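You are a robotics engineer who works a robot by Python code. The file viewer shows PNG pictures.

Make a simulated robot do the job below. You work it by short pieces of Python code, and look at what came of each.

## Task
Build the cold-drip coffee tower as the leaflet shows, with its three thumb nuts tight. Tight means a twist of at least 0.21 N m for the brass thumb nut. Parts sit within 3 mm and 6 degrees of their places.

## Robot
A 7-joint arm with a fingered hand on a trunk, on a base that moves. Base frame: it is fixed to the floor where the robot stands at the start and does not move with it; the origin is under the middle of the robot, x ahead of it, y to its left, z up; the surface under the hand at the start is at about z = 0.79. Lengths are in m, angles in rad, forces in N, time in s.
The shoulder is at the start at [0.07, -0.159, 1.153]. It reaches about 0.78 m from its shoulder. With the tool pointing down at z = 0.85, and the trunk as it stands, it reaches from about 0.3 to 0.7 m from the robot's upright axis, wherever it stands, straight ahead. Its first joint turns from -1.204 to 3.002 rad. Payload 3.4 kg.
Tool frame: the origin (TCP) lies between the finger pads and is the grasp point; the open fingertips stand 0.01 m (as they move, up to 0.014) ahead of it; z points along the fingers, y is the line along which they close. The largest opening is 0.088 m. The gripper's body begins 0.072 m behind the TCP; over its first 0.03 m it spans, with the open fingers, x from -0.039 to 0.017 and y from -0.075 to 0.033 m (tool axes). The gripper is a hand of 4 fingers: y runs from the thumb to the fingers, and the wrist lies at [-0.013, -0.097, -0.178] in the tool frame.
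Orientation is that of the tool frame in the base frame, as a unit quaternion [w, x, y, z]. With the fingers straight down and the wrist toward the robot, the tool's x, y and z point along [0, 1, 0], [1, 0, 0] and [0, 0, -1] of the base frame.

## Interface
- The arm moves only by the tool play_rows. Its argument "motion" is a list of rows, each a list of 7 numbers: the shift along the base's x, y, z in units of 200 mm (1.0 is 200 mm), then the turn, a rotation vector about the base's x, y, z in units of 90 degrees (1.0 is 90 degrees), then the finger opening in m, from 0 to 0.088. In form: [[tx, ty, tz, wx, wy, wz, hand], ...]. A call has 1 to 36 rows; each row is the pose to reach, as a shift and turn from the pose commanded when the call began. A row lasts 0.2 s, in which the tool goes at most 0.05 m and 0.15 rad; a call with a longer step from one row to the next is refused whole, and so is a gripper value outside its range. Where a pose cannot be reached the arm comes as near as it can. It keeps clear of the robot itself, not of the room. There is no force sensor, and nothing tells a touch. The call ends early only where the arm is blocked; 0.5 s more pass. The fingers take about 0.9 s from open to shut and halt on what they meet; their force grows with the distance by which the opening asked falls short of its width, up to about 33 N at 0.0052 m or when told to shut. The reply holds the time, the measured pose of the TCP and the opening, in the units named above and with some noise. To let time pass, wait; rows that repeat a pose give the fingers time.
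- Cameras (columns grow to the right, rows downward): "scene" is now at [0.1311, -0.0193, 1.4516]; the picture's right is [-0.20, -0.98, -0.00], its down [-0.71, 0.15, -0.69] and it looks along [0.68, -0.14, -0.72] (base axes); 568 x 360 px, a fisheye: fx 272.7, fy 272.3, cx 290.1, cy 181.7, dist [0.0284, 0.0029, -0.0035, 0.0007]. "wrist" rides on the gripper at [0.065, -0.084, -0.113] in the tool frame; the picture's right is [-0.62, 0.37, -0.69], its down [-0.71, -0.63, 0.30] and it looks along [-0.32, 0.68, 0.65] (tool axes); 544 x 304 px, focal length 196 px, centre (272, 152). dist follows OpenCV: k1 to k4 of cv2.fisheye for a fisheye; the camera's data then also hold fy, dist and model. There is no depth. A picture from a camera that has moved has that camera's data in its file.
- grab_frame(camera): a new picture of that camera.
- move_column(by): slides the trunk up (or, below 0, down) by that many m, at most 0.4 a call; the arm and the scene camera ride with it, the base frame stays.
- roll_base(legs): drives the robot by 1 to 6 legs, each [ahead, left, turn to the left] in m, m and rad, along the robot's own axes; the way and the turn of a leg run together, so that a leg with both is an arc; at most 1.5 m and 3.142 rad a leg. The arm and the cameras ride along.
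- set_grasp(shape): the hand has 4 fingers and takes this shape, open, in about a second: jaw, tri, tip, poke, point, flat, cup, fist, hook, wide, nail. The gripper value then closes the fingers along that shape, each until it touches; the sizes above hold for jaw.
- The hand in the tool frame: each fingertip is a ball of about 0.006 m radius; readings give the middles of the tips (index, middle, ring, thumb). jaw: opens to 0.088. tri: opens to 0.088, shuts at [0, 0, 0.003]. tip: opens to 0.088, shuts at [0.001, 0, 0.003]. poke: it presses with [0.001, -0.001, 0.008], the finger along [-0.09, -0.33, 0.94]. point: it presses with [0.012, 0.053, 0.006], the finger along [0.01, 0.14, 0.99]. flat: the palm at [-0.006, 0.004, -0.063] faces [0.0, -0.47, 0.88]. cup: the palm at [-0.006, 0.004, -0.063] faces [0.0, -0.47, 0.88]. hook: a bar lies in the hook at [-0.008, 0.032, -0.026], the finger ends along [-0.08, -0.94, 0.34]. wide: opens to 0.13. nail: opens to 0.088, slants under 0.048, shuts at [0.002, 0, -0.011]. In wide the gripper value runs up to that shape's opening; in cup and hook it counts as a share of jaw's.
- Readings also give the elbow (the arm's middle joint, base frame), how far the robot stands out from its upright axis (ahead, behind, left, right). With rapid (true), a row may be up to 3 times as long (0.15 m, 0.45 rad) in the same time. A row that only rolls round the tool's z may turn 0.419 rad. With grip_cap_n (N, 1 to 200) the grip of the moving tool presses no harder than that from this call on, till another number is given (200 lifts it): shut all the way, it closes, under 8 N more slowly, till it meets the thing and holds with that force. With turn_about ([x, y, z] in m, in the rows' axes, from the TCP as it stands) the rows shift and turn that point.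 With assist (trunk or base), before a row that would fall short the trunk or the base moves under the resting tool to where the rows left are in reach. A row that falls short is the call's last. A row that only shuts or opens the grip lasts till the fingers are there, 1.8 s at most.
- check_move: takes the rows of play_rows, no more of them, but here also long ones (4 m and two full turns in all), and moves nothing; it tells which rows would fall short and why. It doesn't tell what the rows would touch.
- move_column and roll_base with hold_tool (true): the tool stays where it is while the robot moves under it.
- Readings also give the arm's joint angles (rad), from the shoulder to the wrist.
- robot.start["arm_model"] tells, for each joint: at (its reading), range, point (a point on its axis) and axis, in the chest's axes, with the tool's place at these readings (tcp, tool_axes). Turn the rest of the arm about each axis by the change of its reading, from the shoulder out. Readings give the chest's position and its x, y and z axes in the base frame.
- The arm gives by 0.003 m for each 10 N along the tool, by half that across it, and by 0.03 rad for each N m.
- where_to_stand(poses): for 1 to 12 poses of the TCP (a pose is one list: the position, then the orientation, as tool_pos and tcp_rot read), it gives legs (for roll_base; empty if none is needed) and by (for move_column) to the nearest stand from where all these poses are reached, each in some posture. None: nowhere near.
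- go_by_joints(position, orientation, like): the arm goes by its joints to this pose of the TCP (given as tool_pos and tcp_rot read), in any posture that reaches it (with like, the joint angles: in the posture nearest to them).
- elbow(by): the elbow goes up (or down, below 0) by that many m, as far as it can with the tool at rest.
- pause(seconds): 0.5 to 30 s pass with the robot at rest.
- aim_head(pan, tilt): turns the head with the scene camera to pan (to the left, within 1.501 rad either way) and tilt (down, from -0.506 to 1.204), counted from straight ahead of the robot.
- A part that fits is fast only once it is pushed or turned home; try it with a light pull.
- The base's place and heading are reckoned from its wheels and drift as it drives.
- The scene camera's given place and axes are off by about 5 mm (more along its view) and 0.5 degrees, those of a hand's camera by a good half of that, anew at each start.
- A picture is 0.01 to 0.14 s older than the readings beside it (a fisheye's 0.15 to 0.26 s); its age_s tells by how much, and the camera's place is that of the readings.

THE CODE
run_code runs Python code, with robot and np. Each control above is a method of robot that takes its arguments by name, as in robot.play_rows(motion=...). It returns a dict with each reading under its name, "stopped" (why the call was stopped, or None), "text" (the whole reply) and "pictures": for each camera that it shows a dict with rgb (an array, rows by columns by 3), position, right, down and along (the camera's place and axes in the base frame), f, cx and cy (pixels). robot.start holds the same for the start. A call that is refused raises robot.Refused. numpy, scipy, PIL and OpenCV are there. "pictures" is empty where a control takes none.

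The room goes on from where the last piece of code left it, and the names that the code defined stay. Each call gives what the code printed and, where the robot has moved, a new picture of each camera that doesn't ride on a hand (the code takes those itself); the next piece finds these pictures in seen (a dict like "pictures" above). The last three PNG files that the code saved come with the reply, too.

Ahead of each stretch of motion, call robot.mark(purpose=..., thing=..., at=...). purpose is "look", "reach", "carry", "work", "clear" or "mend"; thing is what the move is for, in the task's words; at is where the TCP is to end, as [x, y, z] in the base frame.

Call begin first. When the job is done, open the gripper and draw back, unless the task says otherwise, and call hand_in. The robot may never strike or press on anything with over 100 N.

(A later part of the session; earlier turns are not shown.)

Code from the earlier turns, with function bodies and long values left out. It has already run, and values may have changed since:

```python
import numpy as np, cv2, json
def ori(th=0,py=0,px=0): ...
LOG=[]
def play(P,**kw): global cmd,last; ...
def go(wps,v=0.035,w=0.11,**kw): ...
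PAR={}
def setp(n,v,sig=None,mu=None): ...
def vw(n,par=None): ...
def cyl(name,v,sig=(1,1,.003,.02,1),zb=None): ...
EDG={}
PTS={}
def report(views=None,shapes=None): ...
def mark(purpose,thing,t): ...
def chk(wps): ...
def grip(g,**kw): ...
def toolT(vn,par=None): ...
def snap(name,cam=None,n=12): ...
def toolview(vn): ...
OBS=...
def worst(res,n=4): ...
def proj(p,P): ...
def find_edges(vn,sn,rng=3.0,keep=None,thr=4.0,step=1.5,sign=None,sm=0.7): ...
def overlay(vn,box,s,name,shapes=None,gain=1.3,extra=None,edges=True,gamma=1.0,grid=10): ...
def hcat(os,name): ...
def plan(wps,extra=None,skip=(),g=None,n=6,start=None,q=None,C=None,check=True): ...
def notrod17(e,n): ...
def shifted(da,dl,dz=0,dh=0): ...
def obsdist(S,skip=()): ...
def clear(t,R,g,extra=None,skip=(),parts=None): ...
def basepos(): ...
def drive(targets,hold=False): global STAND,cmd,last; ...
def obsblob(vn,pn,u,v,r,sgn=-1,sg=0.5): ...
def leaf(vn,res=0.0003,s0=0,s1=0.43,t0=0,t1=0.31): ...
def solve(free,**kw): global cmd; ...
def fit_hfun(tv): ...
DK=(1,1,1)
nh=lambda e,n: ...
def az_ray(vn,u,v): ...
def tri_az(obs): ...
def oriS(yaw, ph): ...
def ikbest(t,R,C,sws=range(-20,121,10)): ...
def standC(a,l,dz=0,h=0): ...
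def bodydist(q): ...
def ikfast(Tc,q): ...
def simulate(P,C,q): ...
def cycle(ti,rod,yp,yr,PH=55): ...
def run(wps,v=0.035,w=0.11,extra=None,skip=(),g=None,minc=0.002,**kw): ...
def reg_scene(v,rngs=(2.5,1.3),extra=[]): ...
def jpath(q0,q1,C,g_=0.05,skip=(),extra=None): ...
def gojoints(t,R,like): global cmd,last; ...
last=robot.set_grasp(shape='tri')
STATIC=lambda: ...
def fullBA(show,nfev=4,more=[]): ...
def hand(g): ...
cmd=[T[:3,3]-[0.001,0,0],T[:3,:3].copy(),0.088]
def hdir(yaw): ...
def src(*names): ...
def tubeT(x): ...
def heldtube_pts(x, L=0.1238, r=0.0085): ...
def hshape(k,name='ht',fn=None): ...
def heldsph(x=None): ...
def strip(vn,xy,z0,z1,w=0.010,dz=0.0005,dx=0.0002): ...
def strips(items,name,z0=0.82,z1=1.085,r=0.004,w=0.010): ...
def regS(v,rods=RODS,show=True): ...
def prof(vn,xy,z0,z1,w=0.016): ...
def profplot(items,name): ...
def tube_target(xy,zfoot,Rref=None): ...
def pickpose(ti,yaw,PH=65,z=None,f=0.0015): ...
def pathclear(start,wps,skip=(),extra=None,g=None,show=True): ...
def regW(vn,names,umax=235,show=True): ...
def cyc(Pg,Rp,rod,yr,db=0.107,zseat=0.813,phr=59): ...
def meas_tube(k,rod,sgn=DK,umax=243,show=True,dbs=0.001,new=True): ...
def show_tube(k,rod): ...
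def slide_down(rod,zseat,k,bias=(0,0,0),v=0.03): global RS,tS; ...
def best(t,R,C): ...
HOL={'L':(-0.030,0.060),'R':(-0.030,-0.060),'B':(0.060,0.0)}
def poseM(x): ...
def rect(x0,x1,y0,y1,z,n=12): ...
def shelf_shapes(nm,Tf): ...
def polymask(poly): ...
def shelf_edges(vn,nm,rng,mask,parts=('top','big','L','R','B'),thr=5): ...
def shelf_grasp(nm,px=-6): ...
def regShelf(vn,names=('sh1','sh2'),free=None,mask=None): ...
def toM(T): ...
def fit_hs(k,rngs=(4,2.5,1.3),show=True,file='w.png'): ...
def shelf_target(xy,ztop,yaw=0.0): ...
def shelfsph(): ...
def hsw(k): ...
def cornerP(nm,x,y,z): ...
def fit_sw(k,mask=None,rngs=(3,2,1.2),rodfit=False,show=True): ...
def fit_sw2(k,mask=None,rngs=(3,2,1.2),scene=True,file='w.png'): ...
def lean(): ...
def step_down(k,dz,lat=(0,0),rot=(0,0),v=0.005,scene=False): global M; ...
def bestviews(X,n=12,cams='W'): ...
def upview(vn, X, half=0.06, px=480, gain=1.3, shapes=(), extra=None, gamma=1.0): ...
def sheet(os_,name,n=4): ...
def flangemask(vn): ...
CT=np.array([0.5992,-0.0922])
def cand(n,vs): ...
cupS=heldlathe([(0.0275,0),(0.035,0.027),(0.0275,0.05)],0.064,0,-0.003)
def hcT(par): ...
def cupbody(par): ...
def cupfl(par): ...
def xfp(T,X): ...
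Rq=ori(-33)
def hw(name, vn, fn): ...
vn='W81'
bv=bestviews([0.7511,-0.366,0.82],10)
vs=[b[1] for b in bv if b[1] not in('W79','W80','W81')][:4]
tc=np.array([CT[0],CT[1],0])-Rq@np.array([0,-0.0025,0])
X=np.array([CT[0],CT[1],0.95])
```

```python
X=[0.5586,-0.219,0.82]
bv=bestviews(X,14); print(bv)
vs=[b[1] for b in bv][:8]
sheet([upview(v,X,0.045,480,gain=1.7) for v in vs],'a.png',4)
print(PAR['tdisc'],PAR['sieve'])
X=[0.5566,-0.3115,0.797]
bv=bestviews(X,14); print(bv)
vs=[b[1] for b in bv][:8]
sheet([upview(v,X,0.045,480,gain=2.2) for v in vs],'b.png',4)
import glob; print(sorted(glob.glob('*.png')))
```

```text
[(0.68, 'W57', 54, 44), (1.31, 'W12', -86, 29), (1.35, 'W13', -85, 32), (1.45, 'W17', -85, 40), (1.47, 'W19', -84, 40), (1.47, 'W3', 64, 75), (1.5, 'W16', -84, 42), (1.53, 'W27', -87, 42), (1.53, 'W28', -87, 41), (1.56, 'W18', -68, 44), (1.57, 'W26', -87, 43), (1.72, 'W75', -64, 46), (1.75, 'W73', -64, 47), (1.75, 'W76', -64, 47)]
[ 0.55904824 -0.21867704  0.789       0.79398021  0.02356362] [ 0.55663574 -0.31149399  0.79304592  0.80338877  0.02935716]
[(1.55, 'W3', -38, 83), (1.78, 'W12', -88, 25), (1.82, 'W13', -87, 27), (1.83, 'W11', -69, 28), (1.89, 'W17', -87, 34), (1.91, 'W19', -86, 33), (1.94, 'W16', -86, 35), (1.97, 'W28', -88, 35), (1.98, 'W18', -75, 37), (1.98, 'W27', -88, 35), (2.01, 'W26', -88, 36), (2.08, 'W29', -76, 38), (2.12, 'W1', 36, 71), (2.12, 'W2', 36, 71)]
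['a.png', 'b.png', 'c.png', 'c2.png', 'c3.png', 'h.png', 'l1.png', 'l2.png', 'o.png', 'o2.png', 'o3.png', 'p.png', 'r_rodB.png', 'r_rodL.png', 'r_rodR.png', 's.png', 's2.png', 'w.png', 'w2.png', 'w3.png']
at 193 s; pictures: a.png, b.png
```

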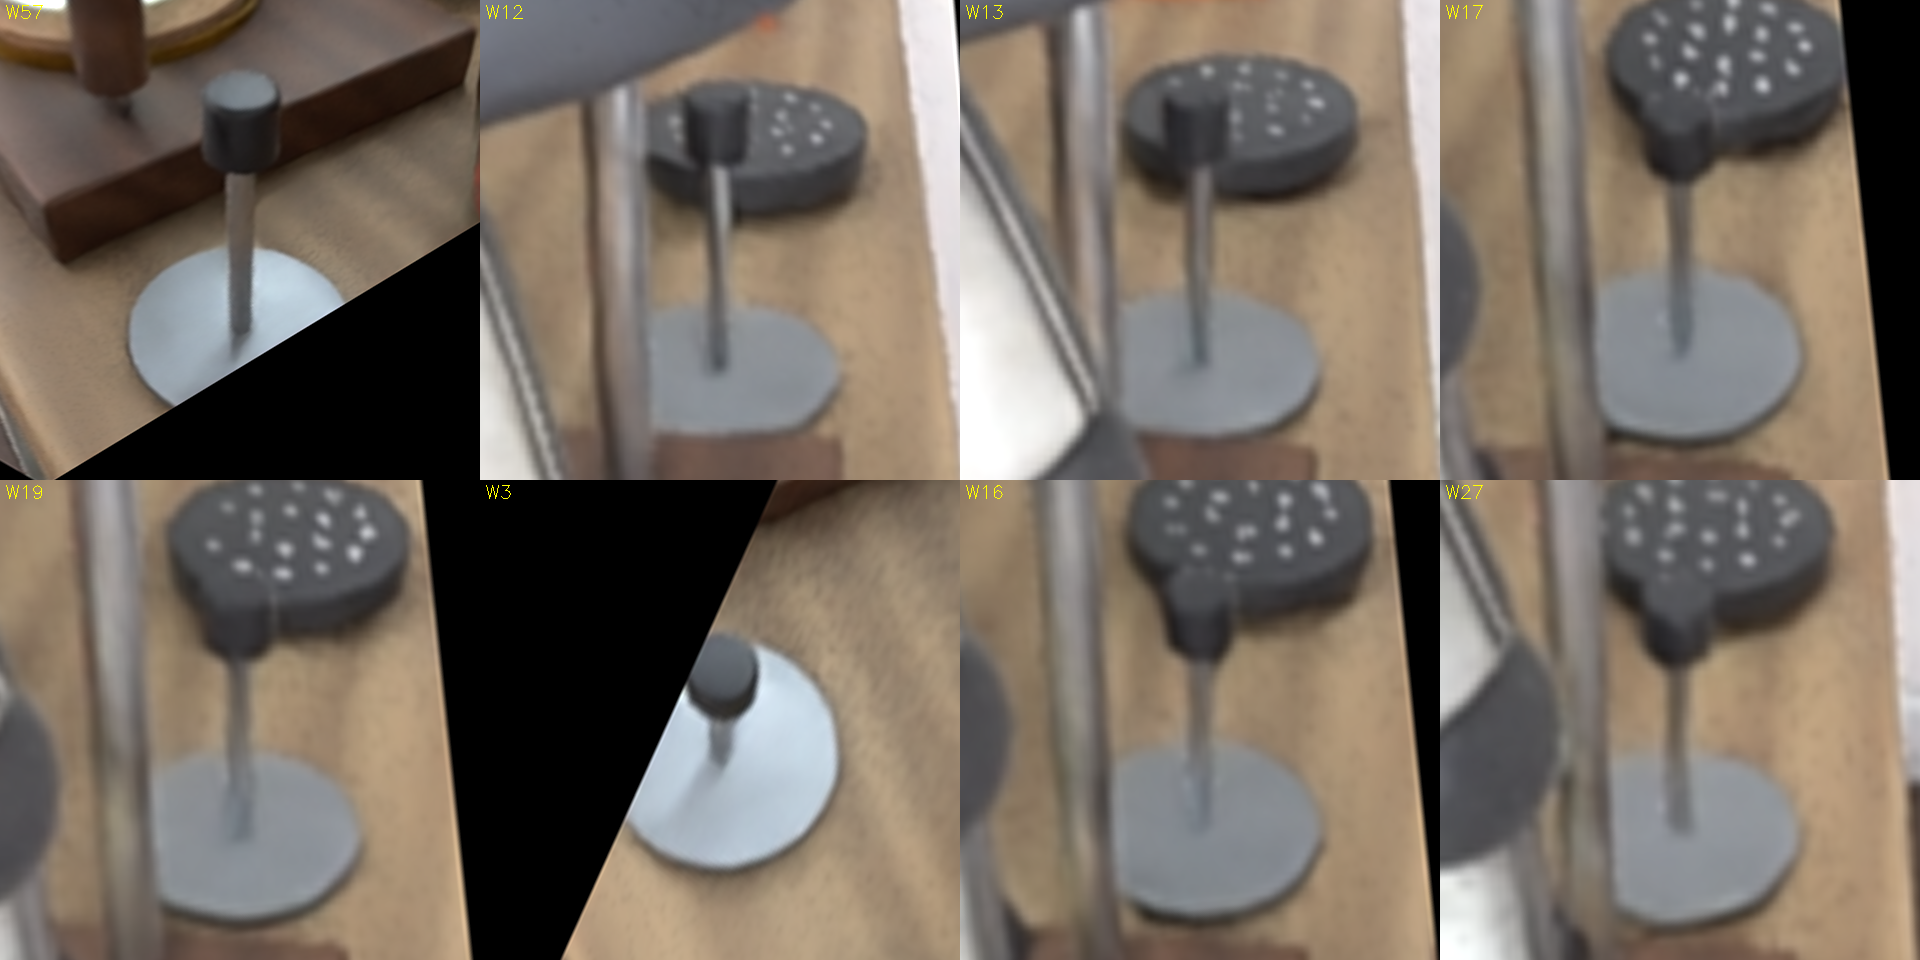

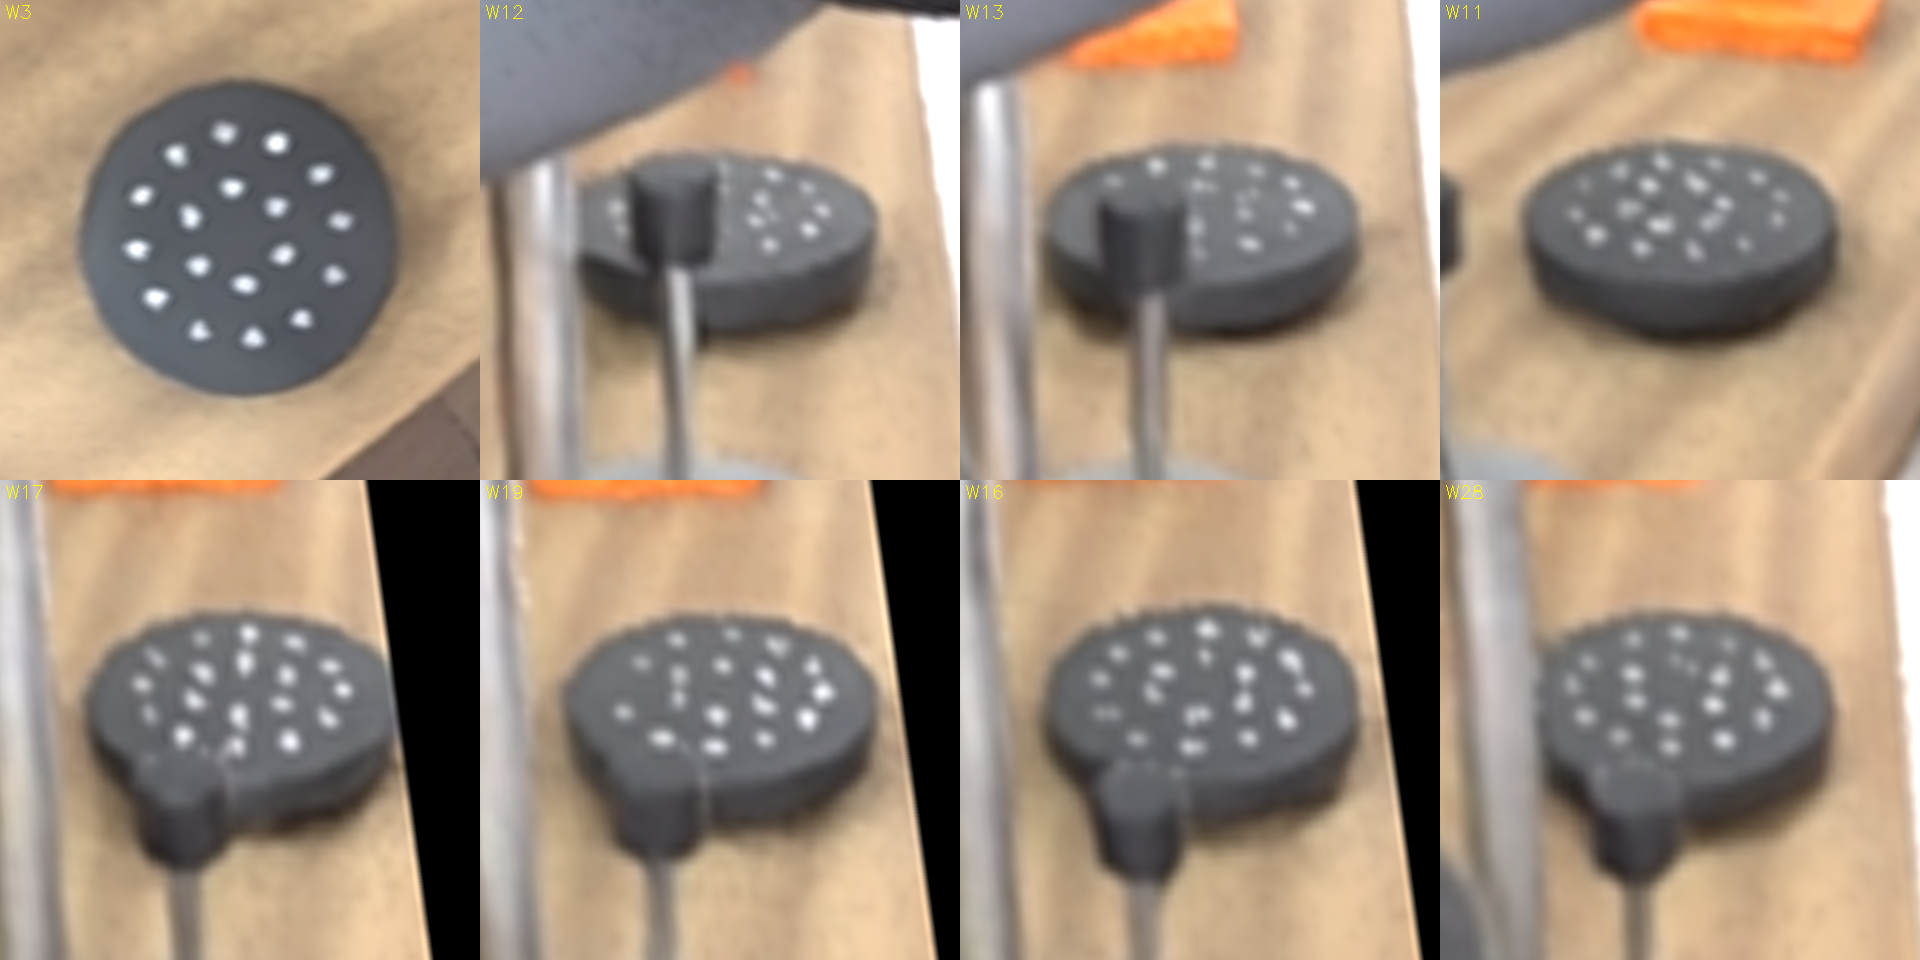

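View /workdir/runs/start0/l1.png

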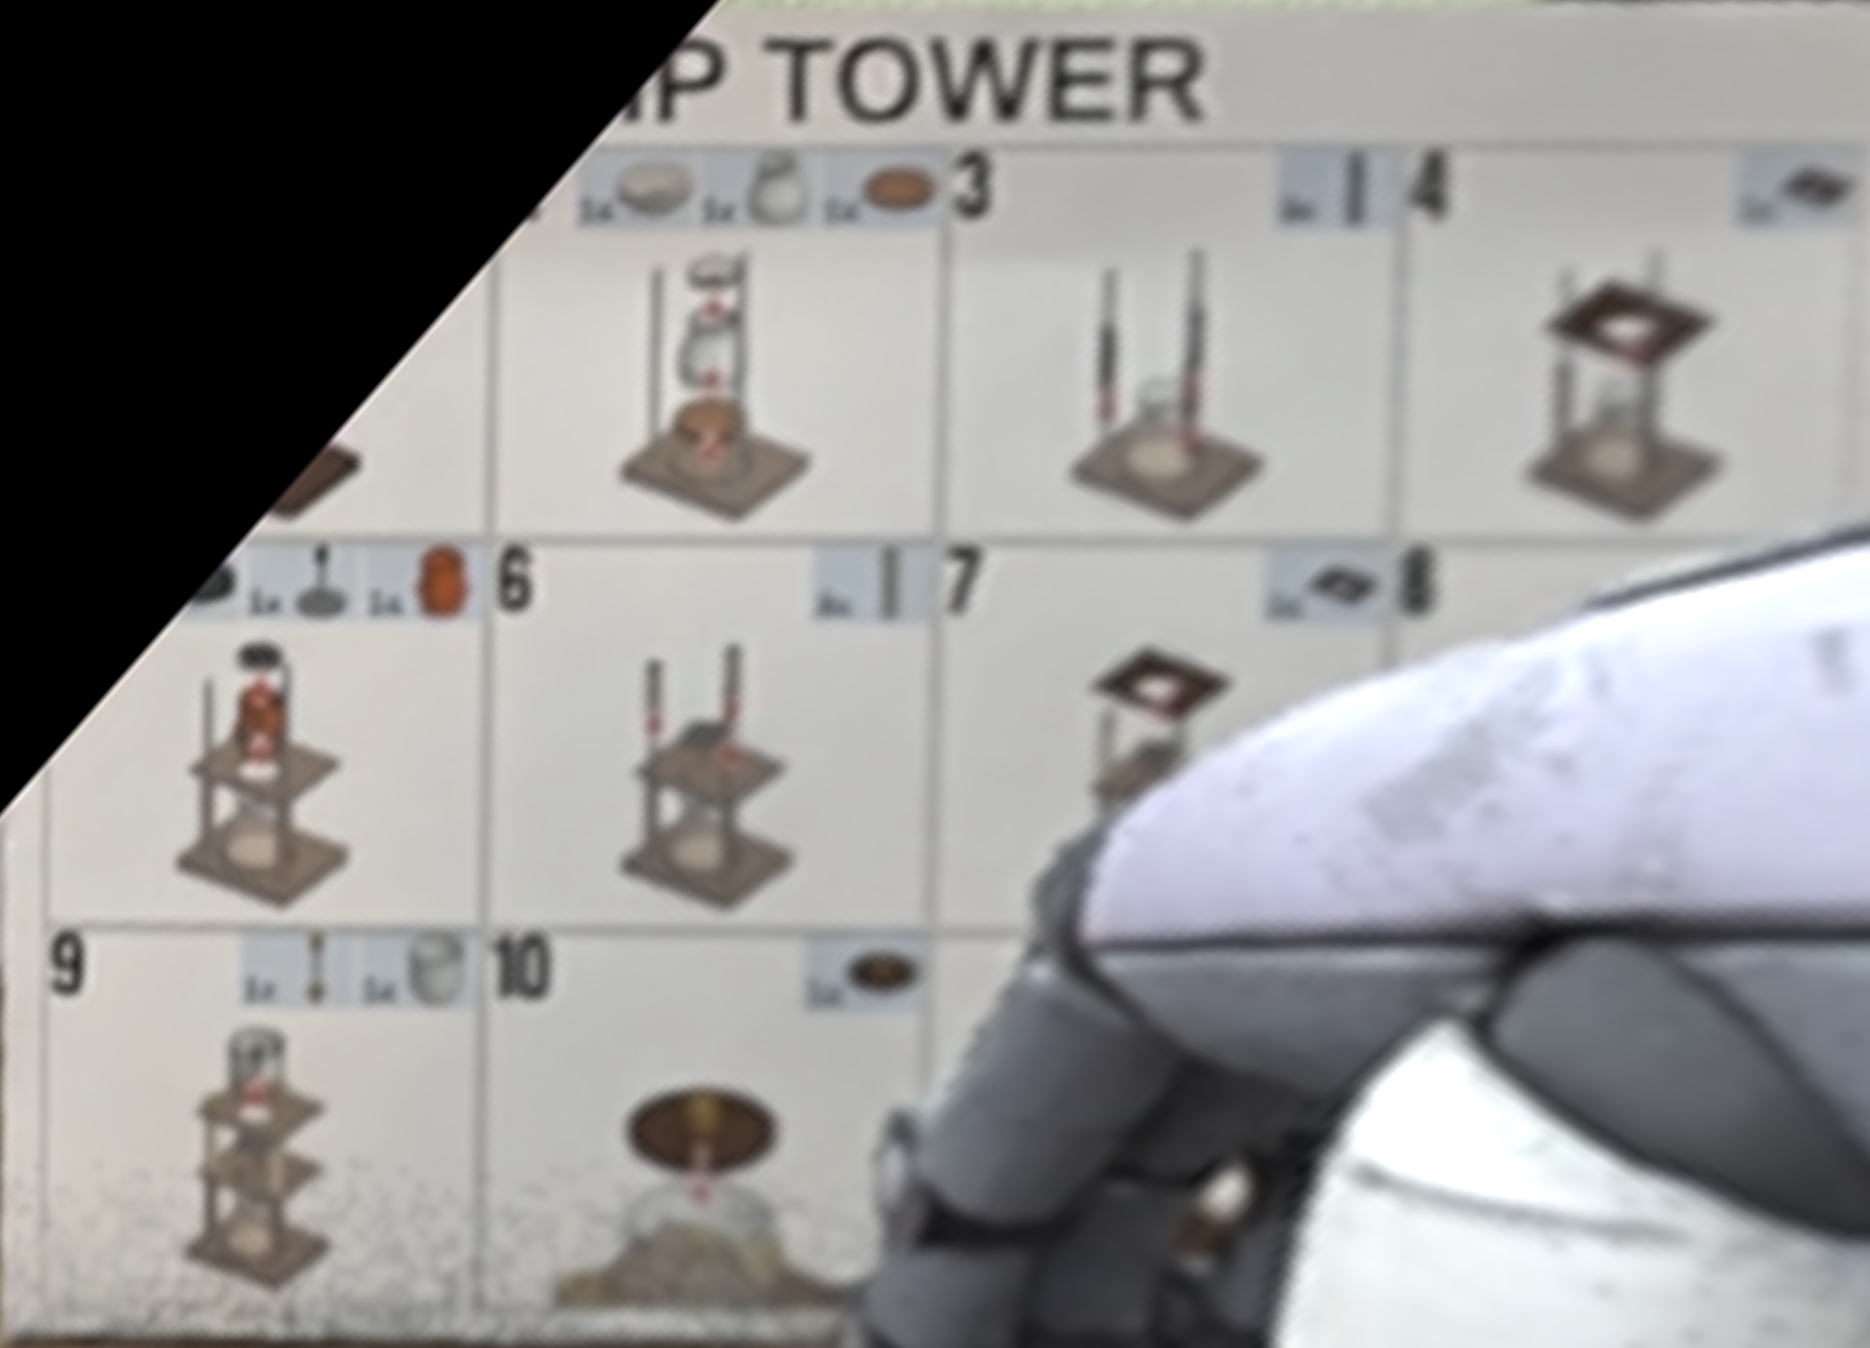

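View /workdir/runs/start0/l2.png

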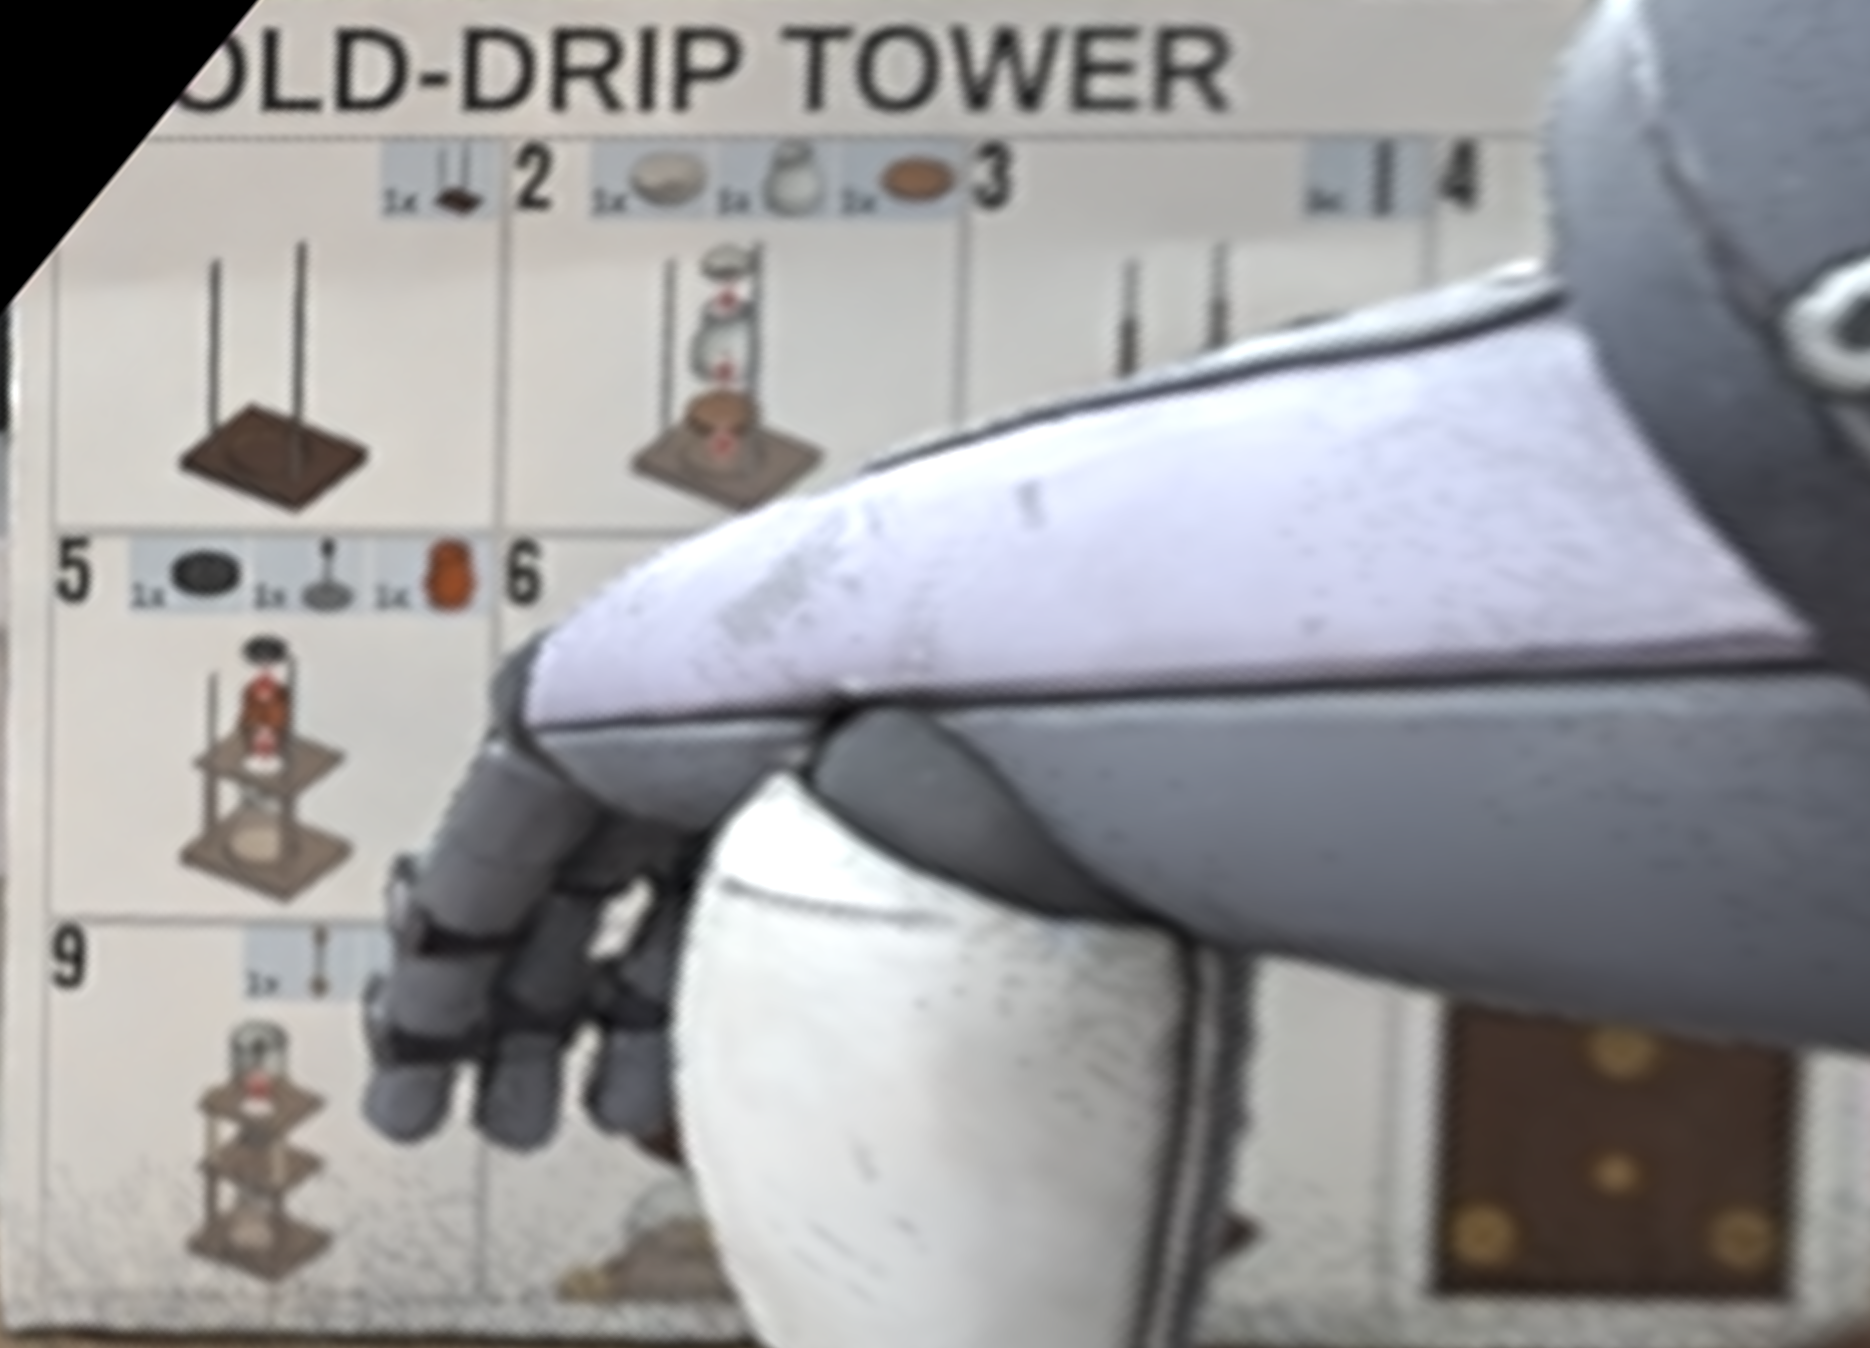

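```python
cyl('knob',[0.5588,-0.2188,0.836,0.850,0.0062],(1,1,1,1,1))
vs=['W57','W12','W13','W17','W19','W16','W27','W3']
for rng in (3,1.5):
    for v in vs:
        print(v,find_edges(v,'knob',rng,sign=DK,thr=10,step=1.0),end=' ')
    solve(['knob'],views=vs,shapes=['knob'])
report(views=vs,shapes=['knob','tdisc'])
sheet([upview(v,[0.5586,-0.219,0.82],0.045,480,gain=1.7,shapes=['knob','tdisc']) for v in vs],'a.png',4)
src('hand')
```

```text
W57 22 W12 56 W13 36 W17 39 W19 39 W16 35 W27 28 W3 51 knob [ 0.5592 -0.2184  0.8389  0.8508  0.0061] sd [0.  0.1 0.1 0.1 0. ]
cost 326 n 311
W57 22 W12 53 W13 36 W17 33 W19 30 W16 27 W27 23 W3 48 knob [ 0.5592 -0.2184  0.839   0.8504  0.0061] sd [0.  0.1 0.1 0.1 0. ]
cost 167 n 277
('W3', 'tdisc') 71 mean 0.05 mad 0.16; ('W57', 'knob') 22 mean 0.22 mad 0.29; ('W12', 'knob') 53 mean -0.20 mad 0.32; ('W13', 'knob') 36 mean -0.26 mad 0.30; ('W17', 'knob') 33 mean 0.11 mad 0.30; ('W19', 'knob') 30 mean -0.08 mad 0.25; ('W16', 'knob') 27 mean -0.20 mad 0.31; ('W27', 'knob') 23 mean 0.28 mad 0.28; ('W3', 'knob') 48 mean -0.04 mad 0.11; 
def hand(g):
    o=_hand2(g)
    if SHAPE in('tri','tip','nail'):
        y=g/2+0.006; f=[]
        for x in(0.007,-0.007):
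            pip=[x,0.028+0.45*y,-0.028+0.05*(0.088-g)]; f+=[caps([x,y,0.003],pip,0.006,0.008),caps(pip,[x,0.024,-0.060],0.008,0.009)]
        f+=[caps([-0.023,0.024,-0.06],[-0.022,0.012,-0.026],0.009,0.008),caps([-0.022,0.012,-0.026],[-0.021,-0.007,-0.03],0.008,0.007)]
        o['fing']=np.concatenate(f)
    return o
at 193 s; pictures: a.png
```

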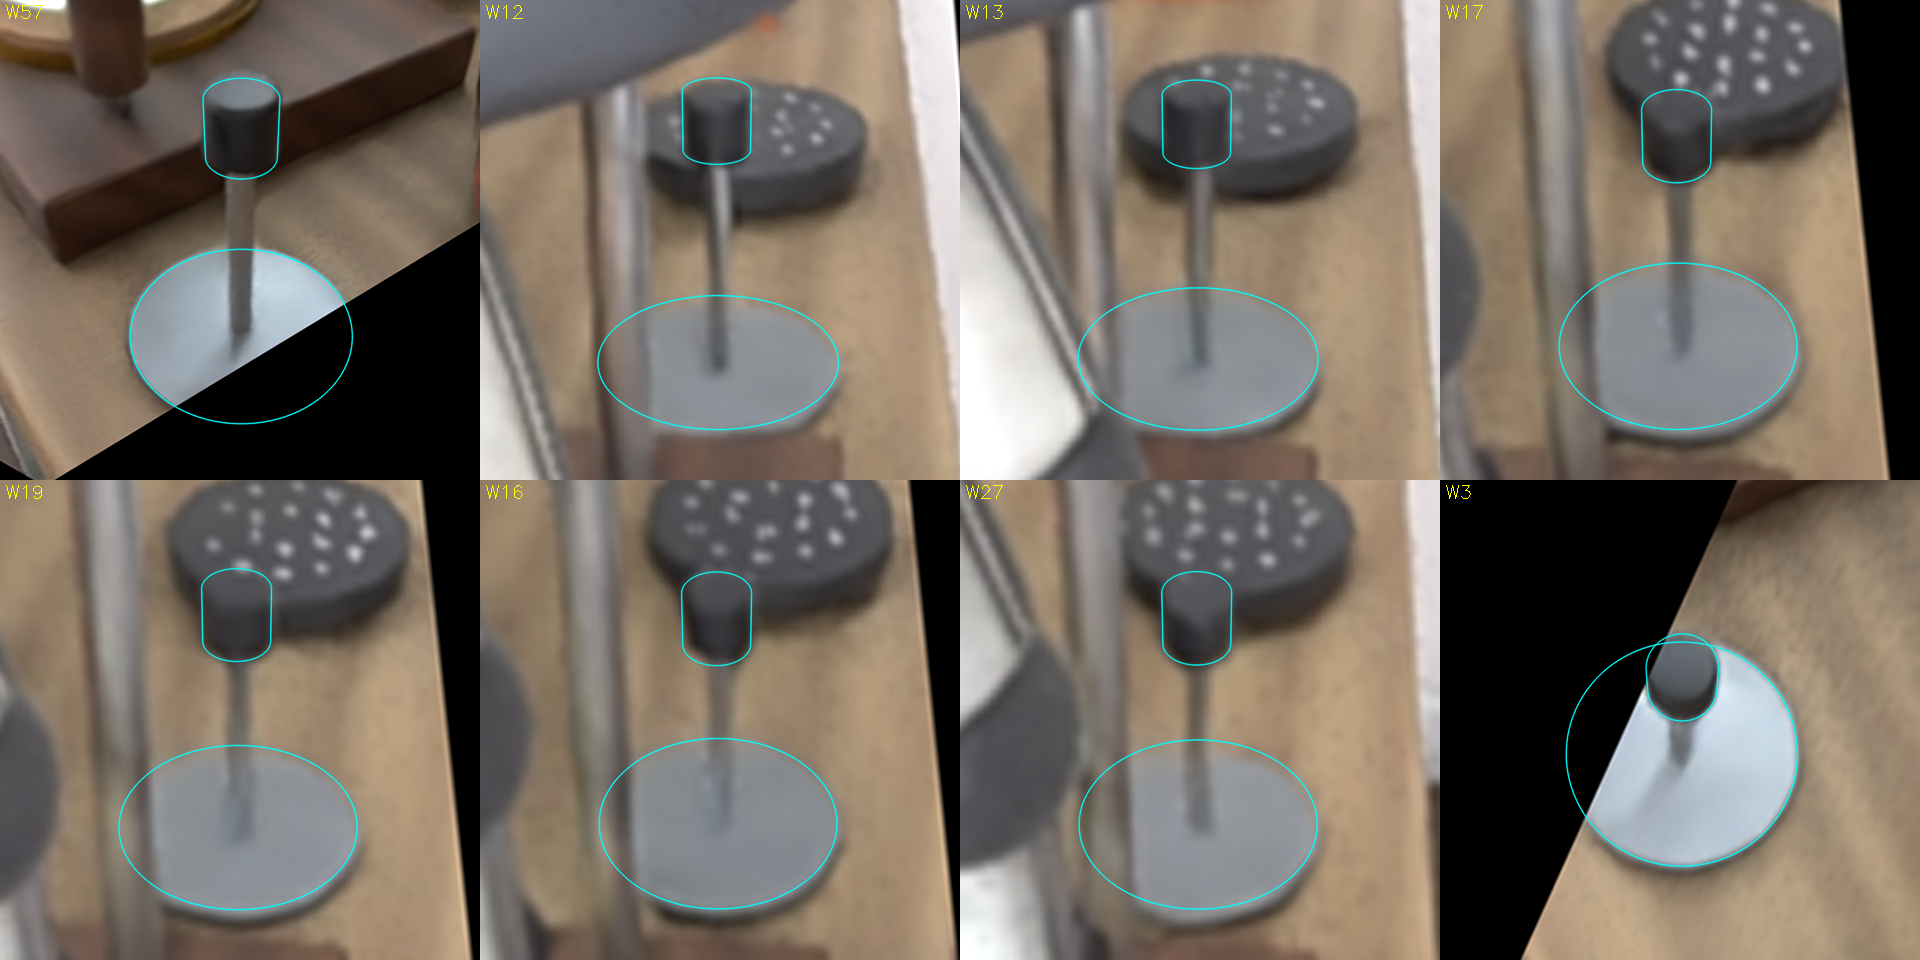

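```python
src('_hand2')
def depth(px,g,ky=-0.001):
    R=ori(-33,0,px); H=hand(g); S=np.concatenate([H[k] for k in H]); 
    X=(S[:,:3]-[0,ky,0.003])@R.T   # relative to the knob grip point
    out=None
    for d in np.arange(-0.01,0.03,0.0005):
        r=np.hypot(X[:,0],X[:,1]); dz=X[:,2]-d
        dist=np.hypot(np.maximum(abs(r-0.02625)-0.00125,0),np.maximum(dz,0))-S[:,3]
        if dist.min()<0.001: return d,[k for k in H for _ in H[k]][dist.argmin()]
    return 0.03,None
for px in(-25,-20,-15,-10,-5,0,5,10,15): print(px,[ (round(d*1000,1),k) for d,k in (depth(px,0.010),depth(px,0.016))])
# tips at small openings seen earlier
for r,c in LOG:
    if 'fingertips' in r and r['opening']<0.022: print(round(r['time']),r['opening'],r['fingertips']); 
```

```text
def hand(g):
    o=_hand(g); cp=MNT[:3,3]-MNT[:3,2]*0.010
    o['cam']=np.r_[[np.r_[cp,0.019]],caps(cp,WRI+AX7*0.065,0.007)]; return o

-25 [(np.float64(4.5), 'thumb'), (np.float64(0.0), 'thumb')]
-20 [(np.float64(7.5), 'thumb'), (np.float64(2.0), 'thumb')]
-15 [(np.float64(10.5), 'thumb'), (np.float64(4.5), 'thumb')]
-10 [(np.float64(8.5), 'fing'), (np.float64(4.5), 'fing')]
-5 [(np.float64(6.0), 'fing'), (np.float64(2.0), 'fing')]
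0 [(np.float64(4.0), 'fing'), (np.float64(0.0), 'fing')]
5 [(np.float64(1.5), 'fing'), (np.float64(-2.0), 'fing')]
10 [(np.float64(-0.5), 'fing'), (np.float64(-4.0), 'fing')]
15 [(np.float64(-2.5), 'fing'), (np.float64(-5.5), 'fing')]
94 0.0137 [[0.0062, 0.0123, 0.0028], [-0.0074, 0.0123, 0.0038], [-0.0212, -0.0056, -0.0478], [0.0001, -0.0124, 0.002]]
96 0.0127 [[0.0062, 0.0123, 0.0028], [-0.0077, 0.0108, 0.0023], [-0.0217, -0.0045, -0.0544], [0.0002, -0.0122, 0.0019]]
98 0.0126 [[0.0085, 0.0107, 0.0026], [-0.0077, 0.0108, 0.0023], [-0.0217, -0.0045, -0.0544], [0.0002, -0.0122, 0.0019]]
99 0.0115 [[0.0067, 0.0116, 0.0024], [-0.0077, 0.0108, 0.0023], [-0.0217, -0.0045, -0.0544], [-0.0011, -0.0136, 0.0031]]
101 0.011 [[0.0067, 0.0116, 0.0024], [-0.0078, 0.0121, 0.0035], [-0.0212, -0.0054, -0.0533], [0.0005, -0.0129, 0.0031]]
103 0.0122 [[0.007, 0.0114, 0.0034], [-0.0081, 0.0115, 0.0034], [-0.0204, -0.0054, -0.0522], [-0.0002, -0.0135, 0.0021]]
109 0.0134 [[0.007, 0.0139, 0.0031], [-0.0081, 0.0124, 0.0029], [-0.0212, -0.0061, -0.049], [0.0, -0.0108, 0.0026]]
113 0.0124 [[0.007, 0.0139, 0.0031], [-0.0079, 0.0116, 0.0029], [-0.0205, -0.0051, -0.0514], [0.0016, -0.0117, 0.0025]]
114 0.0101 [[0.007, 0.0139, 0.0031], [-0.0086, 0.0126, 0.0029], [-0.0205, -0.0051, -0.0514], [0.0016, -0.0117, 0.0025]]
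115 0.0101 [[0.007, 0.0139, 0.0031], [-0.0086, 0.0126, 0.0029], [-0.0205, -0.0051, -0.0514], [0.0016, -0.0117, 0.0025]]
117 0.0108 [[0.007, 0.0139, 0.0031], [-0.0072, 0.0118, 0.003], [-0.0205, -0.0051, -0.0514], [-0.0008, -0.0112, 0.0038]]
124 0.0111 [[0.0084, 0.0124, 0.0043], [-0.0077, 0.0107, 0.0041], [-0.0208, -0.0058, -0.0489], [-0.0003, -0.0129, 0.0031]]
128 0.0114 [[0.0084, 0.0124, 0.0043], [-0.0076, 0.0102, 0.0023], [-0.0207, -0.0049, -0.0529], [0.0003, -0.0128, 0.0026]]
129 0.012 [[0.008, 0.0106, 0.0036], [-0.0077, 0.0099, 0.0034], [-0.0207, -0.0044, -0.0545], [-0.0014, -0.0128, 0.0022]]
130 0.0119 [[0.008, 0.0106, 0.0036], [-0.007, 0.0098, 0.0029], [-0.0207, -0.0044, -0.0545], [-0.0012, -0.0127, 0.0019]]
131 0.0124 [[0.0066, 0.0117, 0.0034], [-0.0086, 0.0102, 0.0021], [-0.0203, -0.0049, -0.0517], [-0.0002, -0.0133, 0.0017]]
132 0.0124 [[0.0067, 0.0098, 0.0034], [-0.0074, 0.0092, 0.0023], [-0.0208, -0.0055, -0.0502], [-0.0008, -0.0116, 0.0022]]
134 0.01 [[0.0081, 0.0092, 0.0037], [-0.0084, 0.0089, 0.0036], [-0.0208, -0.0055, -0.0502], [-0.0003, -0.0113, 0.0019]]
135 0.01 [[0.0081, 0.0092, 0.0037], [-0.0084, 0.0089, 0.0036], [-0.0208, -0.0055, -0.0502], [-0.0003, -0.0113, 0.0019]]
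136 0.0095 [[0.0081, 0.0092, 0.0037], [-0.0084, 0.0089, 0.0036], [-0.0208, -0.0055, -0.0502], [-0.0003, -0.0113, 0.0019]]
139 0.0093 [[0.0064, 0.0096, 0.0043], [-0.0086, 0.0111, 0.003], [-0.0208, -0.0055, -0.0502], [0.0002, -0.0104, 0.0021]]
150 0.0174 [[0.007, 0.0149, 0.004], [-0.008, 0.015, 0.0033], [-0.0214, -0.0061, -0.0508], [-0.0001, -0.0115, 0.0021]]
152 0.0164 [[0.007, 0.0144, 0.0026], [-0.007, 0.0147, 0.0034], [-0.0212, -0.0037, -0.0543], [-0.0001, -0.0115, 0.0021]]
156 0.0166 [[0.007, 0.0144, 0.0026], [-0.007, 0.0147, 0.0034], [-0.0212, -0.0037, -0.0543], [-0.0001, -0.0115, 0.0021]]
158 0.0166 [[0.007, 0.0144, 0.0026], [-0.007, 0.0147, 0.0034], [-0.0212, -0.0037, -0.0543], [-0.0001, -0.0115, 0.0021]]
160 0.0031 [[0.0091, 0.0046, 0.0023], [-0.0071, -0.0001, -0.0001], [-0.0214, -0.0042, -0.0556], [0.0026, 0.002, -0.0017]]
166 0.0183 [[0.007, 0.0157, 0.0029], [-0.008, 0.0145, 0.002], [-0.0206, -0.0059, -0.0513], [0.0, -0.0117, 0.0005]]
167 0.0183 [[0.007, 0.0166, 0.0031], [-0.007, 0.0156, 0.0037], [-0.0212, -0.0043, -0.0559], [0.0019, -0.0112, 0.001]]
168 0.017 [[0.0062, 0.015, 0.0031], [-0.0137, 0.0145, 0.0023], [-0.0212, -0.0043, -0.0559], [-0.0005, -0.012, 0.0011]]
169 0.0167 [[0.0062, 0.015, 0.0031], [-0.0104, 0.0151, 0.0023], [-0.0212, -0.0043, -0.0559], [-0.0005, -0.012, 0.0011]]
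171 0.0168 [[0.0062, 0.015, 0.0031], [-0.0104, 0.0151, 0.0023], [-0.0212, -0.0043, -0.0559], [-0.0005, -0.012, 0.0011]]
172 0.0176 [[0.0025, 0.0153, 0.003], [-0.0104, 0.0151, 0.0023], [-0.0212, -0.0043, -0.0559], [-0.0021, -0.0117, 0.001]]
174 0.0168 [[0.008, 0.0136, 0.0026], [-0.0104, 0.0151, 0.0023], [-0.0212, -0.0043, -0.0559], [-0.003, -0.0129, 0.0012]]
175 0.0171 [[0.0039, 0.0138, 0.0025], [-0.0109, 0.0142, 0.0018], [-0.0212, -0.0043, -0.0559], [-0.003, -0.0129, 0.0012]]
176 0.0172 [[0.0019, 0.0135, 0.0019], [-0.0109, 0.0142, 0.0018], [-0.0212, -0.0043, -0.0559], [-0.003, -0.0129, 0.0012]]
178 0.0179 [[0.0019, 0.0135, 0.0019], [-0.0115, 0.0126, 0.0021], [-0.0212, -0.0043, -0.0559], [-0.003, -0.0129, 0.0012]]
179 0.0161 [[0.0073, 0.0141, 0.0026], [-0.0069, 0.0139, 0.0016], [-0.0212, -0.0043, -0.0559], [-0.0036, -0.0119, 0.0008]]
at 193 s; pictures: none, as the robot has not moved
```

```python
OBS['tamper']=np.array([0.559,-0.2183,0.0065,0.851]); OBS['sieve']=np.array([0.5566,-0.3115,0.0294,0.8035])
KY=-0.001
def tcp_at(X,R,loc): return np.array(X,float)-R@np.array(loc,float)
for yaw in(-50,-42,-35,-28,-20,-10,0,10,20,30):
    R=ori(yaw,0,-12); 
    t=tcp_at([CT[0],CT[1],0.987],R,[0,KY,0.003]); tp=tcp_at([0.559,-0.2183,0.8472],R,[0,KY,0.003])
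    print(yaw,worst(clear(t,R,0.016),3),'| pick',worst(clear(tp,R,0.03,skip=('tamper',)),3))
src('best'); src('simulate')
```

```text
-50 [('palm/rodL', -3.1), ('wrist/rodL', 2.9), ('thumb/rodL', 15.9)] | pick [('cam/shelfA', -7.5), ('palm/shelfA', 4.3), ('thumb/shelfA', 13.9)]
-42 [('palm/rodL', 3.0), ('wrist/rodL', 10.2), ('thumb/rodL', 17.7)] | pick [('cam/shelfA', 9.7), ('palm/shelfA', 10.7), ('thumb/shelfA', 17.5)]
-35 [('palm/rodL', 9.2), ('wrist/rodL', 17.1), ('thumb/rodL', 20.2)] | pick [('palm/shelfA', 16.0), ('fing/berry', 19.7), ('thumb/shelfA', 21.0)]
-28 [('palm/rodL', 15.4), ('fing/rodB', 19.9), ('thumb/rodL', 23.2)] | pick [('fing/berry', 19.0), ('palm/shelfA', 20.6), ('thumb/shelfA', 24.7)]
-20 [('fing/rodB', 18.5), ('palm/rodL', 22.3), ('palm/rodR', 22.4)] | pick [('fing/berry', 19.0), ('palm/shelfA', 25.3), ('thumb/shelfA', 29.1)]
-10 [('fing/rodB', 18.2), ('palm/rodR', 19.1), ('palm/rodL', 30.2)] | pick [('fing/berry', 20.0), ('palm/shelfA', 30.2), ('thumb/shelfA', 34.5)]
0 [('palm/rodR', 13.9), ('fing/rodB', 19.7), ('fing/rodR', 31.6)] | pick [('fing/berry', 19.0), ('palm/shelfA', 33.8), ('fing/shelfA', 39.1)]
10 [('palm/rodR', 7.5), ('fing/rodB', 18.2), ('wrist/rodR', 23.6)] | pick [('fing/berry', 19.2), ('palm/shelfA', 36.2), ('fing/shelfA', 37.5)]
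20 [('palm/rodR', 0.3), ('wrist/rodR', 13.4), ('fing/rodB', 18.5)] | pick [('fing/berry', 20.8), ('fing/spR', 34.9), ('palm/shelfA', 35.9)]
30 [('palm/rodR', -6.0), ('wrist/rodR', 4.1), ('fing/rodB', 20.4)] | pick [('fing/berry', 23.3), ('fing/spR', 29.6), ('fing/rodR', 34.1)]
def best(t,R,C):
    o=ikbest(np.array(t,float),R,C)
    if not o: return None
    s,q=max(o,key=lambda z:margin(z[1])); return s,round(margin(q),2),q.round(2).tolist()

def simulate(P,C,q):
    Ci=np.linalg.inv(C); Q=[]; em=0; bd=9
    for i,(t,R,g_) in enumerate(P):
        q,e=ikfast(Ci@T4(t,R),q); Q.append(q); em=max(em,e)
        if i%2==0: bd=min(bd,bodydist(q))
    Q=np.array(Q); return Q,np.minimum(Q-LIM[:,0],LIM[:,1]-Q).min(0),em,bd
at 193 s; pictures: none, as the robot has not moved
```

```python
OBS['cupA']=np.array([CT[0],CT[1],0.0275,0.992])
Rt=ori(-15,0,-12); Pk=tcp_at([0.5590,-0.2183,0.8472],Rt,[0,KY,0.003]); print(Pk)
t0=cmd[0]+[0,0,-0.0015]
wr=[(t0+[0,0,0.03],Rq,0.068),(np.array([0.599,-0.099,1.075]),ori(-28,0,-3),0.055),(np.array([0.582,-0.160,1.105]),ori(-21,0,-8),0.04),(Pk+[0,-0.006,0.19],ori(-16,0,-11),0.030),(Pk+[0,0,0.07],Rt,0.028),(Pk+[0,0,0.022],Rt,0.028)]
st=(t0,Rq,0.068)
plan(wr,start=st,skip=('cupA',)); pathclear(st,wr); print(chk(wr))
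```

```text
[ 0.55934234 -0.21839173  0.85034235]
[('thumb/tamper', 12.6), ('fing/rodB', 13.6), ('palm/rodL', 20.3), ('fing/tamper', 21.2), ('thumb/rodR', 21.8), ('palm/rodR', 22.1)] | margin [0.79 1.01 1.4  0.18 1.68 0.54 1.33] | q [ 1.65  1.09  0.81  2.12  0.19  1.08 -1.19] sw 67 | 
[('thumb/cupA', 2), ('thumb/cupA', 9), ('fing/rodB', 14), ('fing/rodB', 14), ('fing/rodB', 17), ('fing/rodB', 23), ('fing/rodB', 36), ('thumb/rodR', 31), ('thumb/rodR', 23), ('thumb/rodR', 22), ('thumb/rodR', 23), ('thumb/rodR', 29), ('thumb/rodR', 40), ('thumb/rodR', 51), ('thumb/rodR', 59), ('thumb/rodR', 58), ('palm/rodR', 52), ('palm/rodR', 49), ('palm/rodR', 48), ('thumb/shelfA', 43), ('thumb/shelfA', 40), ('thumb/shelfA', 38), ('thumb/shelfA', 35), ('thumb/tamper', 28), ('thumb/tamper', 13)]
every row is in reach
at 193 s; pictures: scene
```

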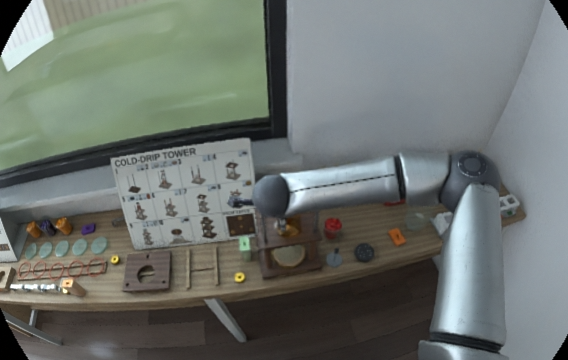

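```python
play([(t0,Rq,0.0)])
mark('clear','amber cup',t0+[0,0,0.09])
grip(0.068); snap('W83'); print(last['fingertips'])
go(wr[:2],v=0.03); snap('W84')
mark('reach','filter disc',Pk)
run(wr[2:]); snap('W85'); snap('S85')
X=np.array([CT[0],CT[1],0.96])
sheet([upview('W83',X,0.07,600,gain=1.5),upview('W84',X,0.07,600,gain=1.5),upview('S85',X,0.07,600,gain=1.5)],'b.png',3)
overlay('W85',(160,100,340,260),7,'a.png',shapes=['knob','tdisc'],gain=1.4);
```

```text
t 193.9 pos [ 0.6003 -0.0933  0.9872] err mm [-1.   0.2  4.7] mrad [-1.  4. -2.] open 0.0506 stopped None
t 195.3 pos [ 0.6014 -0.093   0.9884] err mm [0.1 0.6 5.9] mrad [ 0.  3. -4.] open 0.069 stopped None
[[0.0071, 0.0401, 0.0038], [-0.0067, 0.0404, 0.0036], [-0.0209, -0.0057, -0.048], [0.0003, -0.0408, 0.0028]]
t 197.4 pos [ 0.6119 -0.0929  0.9702] err mm [  12.9    6.1 -104.8] mrad [  -4.   16. -104.] open 0.0663 stopped stopped in row 5: the arm was blocked; the commanded pose is now the measured one
time: 197.4
tool_pos: [0.5559, -0.2836, 0.9702]
tcp_rot: [0.021, 0.947, 0.321, 0.001]
opening: 0.0663
shape: tri
fingertips: [[0.0086, 0.0382, 0.0028], [-0.0063, 0.0395, 0.0026], [-0.0211, -0.0072, -0.0439], [-0.0009, -0.0407, 0.0021]]
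joint angles: [1.841, 0.552, 1.056, 1.859, 1.028, 1.407, -1.133]
elbow: [0.2949, -0.4, 1.2586]
joints allow a turn about the tool's z of: [4.712, -1.222]
trunk travel left (down, up): [-0.83, 0.01]
robot x, y, heading: [0.087, -0.0277, -0.325]
stands out: [0.576, 0.244, 0.259, 0.355]
chest position: [0.0845, -0.0305, 1.2055]
chest axes: [[0.9483, -0.3175, 0.0006], [0.3175, 0.9483, 0.0005], [-0.0007, -0.0003, 1.0]]
head pan, tilt: [-0.206, 0.808]
stopped in row 5: the arm was blocked; the commanded pose is now the measured one
[('thumb/tamper', 12.6), ('fing/tamper', 21.2), ('thumb/rodR', 21.8), ('fing/rodB', 25.3), ('fing/berry', 28.3), ('palm/shelfA', 28.8)] | margin [0.78 1.1  1.42 0.19 1.68 0.55 1.32] | q [ 1.66  1.09  0.8   2.12  0.2   1.07 -1.19] sw 67 | 
t 198.9 pos [ 0.5716 -0.11    0.9543] err mm [ 12.2 108.4  82. ] mrad [  67.  112. -463.] open 0.0444 stopped stopped in row 4: the arm was blocked; the commanded pose is now the measured one
time: 198.9
tool_pos: [0.5122, -0.2869, 0.9543]
tcp_rot: [0.038, 0.966, 0.257, 0.013]
opening: 0.0444
shape: tri
fingertips: [[0.0057, 0.028, 0.0034], [-0.0067, 0.0218, 0.0031], [-0.0207, -0.0064, -0.0483], [-0.0012, -0.0308, 0.0028]]
joint angles: [1.829, 0.583, 1.014, 2.012, 0.981, 1.531, -0.888]
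elbow: [0.2879, -0.4082, 1.2569]
joints allow a turn about the tool's z of: [4.538, -1.396]
trunk travel left (down, up): [-0.829, 0.011]
robot x, y, heading: [0.0868, -0.0277, -0.325]
stands out: [0.529, 0.245, 0.259, 0.366]
chest position: [0.0855, -0.0323, 1.2053]
chest axes: [[0.9481, -0.318, 0.0], [0.318, 0.9481, 0.0019], [-0.0006, -0.0018, 1.0]]
head pan, tilt: [-0.206, 0.808]
stopped in row 4: the arm was blocked; the commanded pose is now the measured one
  actual [ 0.5717 -0.1096  0.9542] dev mm [ 12.4 108.8  81.9] mrad [  65.8  111.1 -462.7]
at 199 s; pictures: scene, b.png, a.png
```

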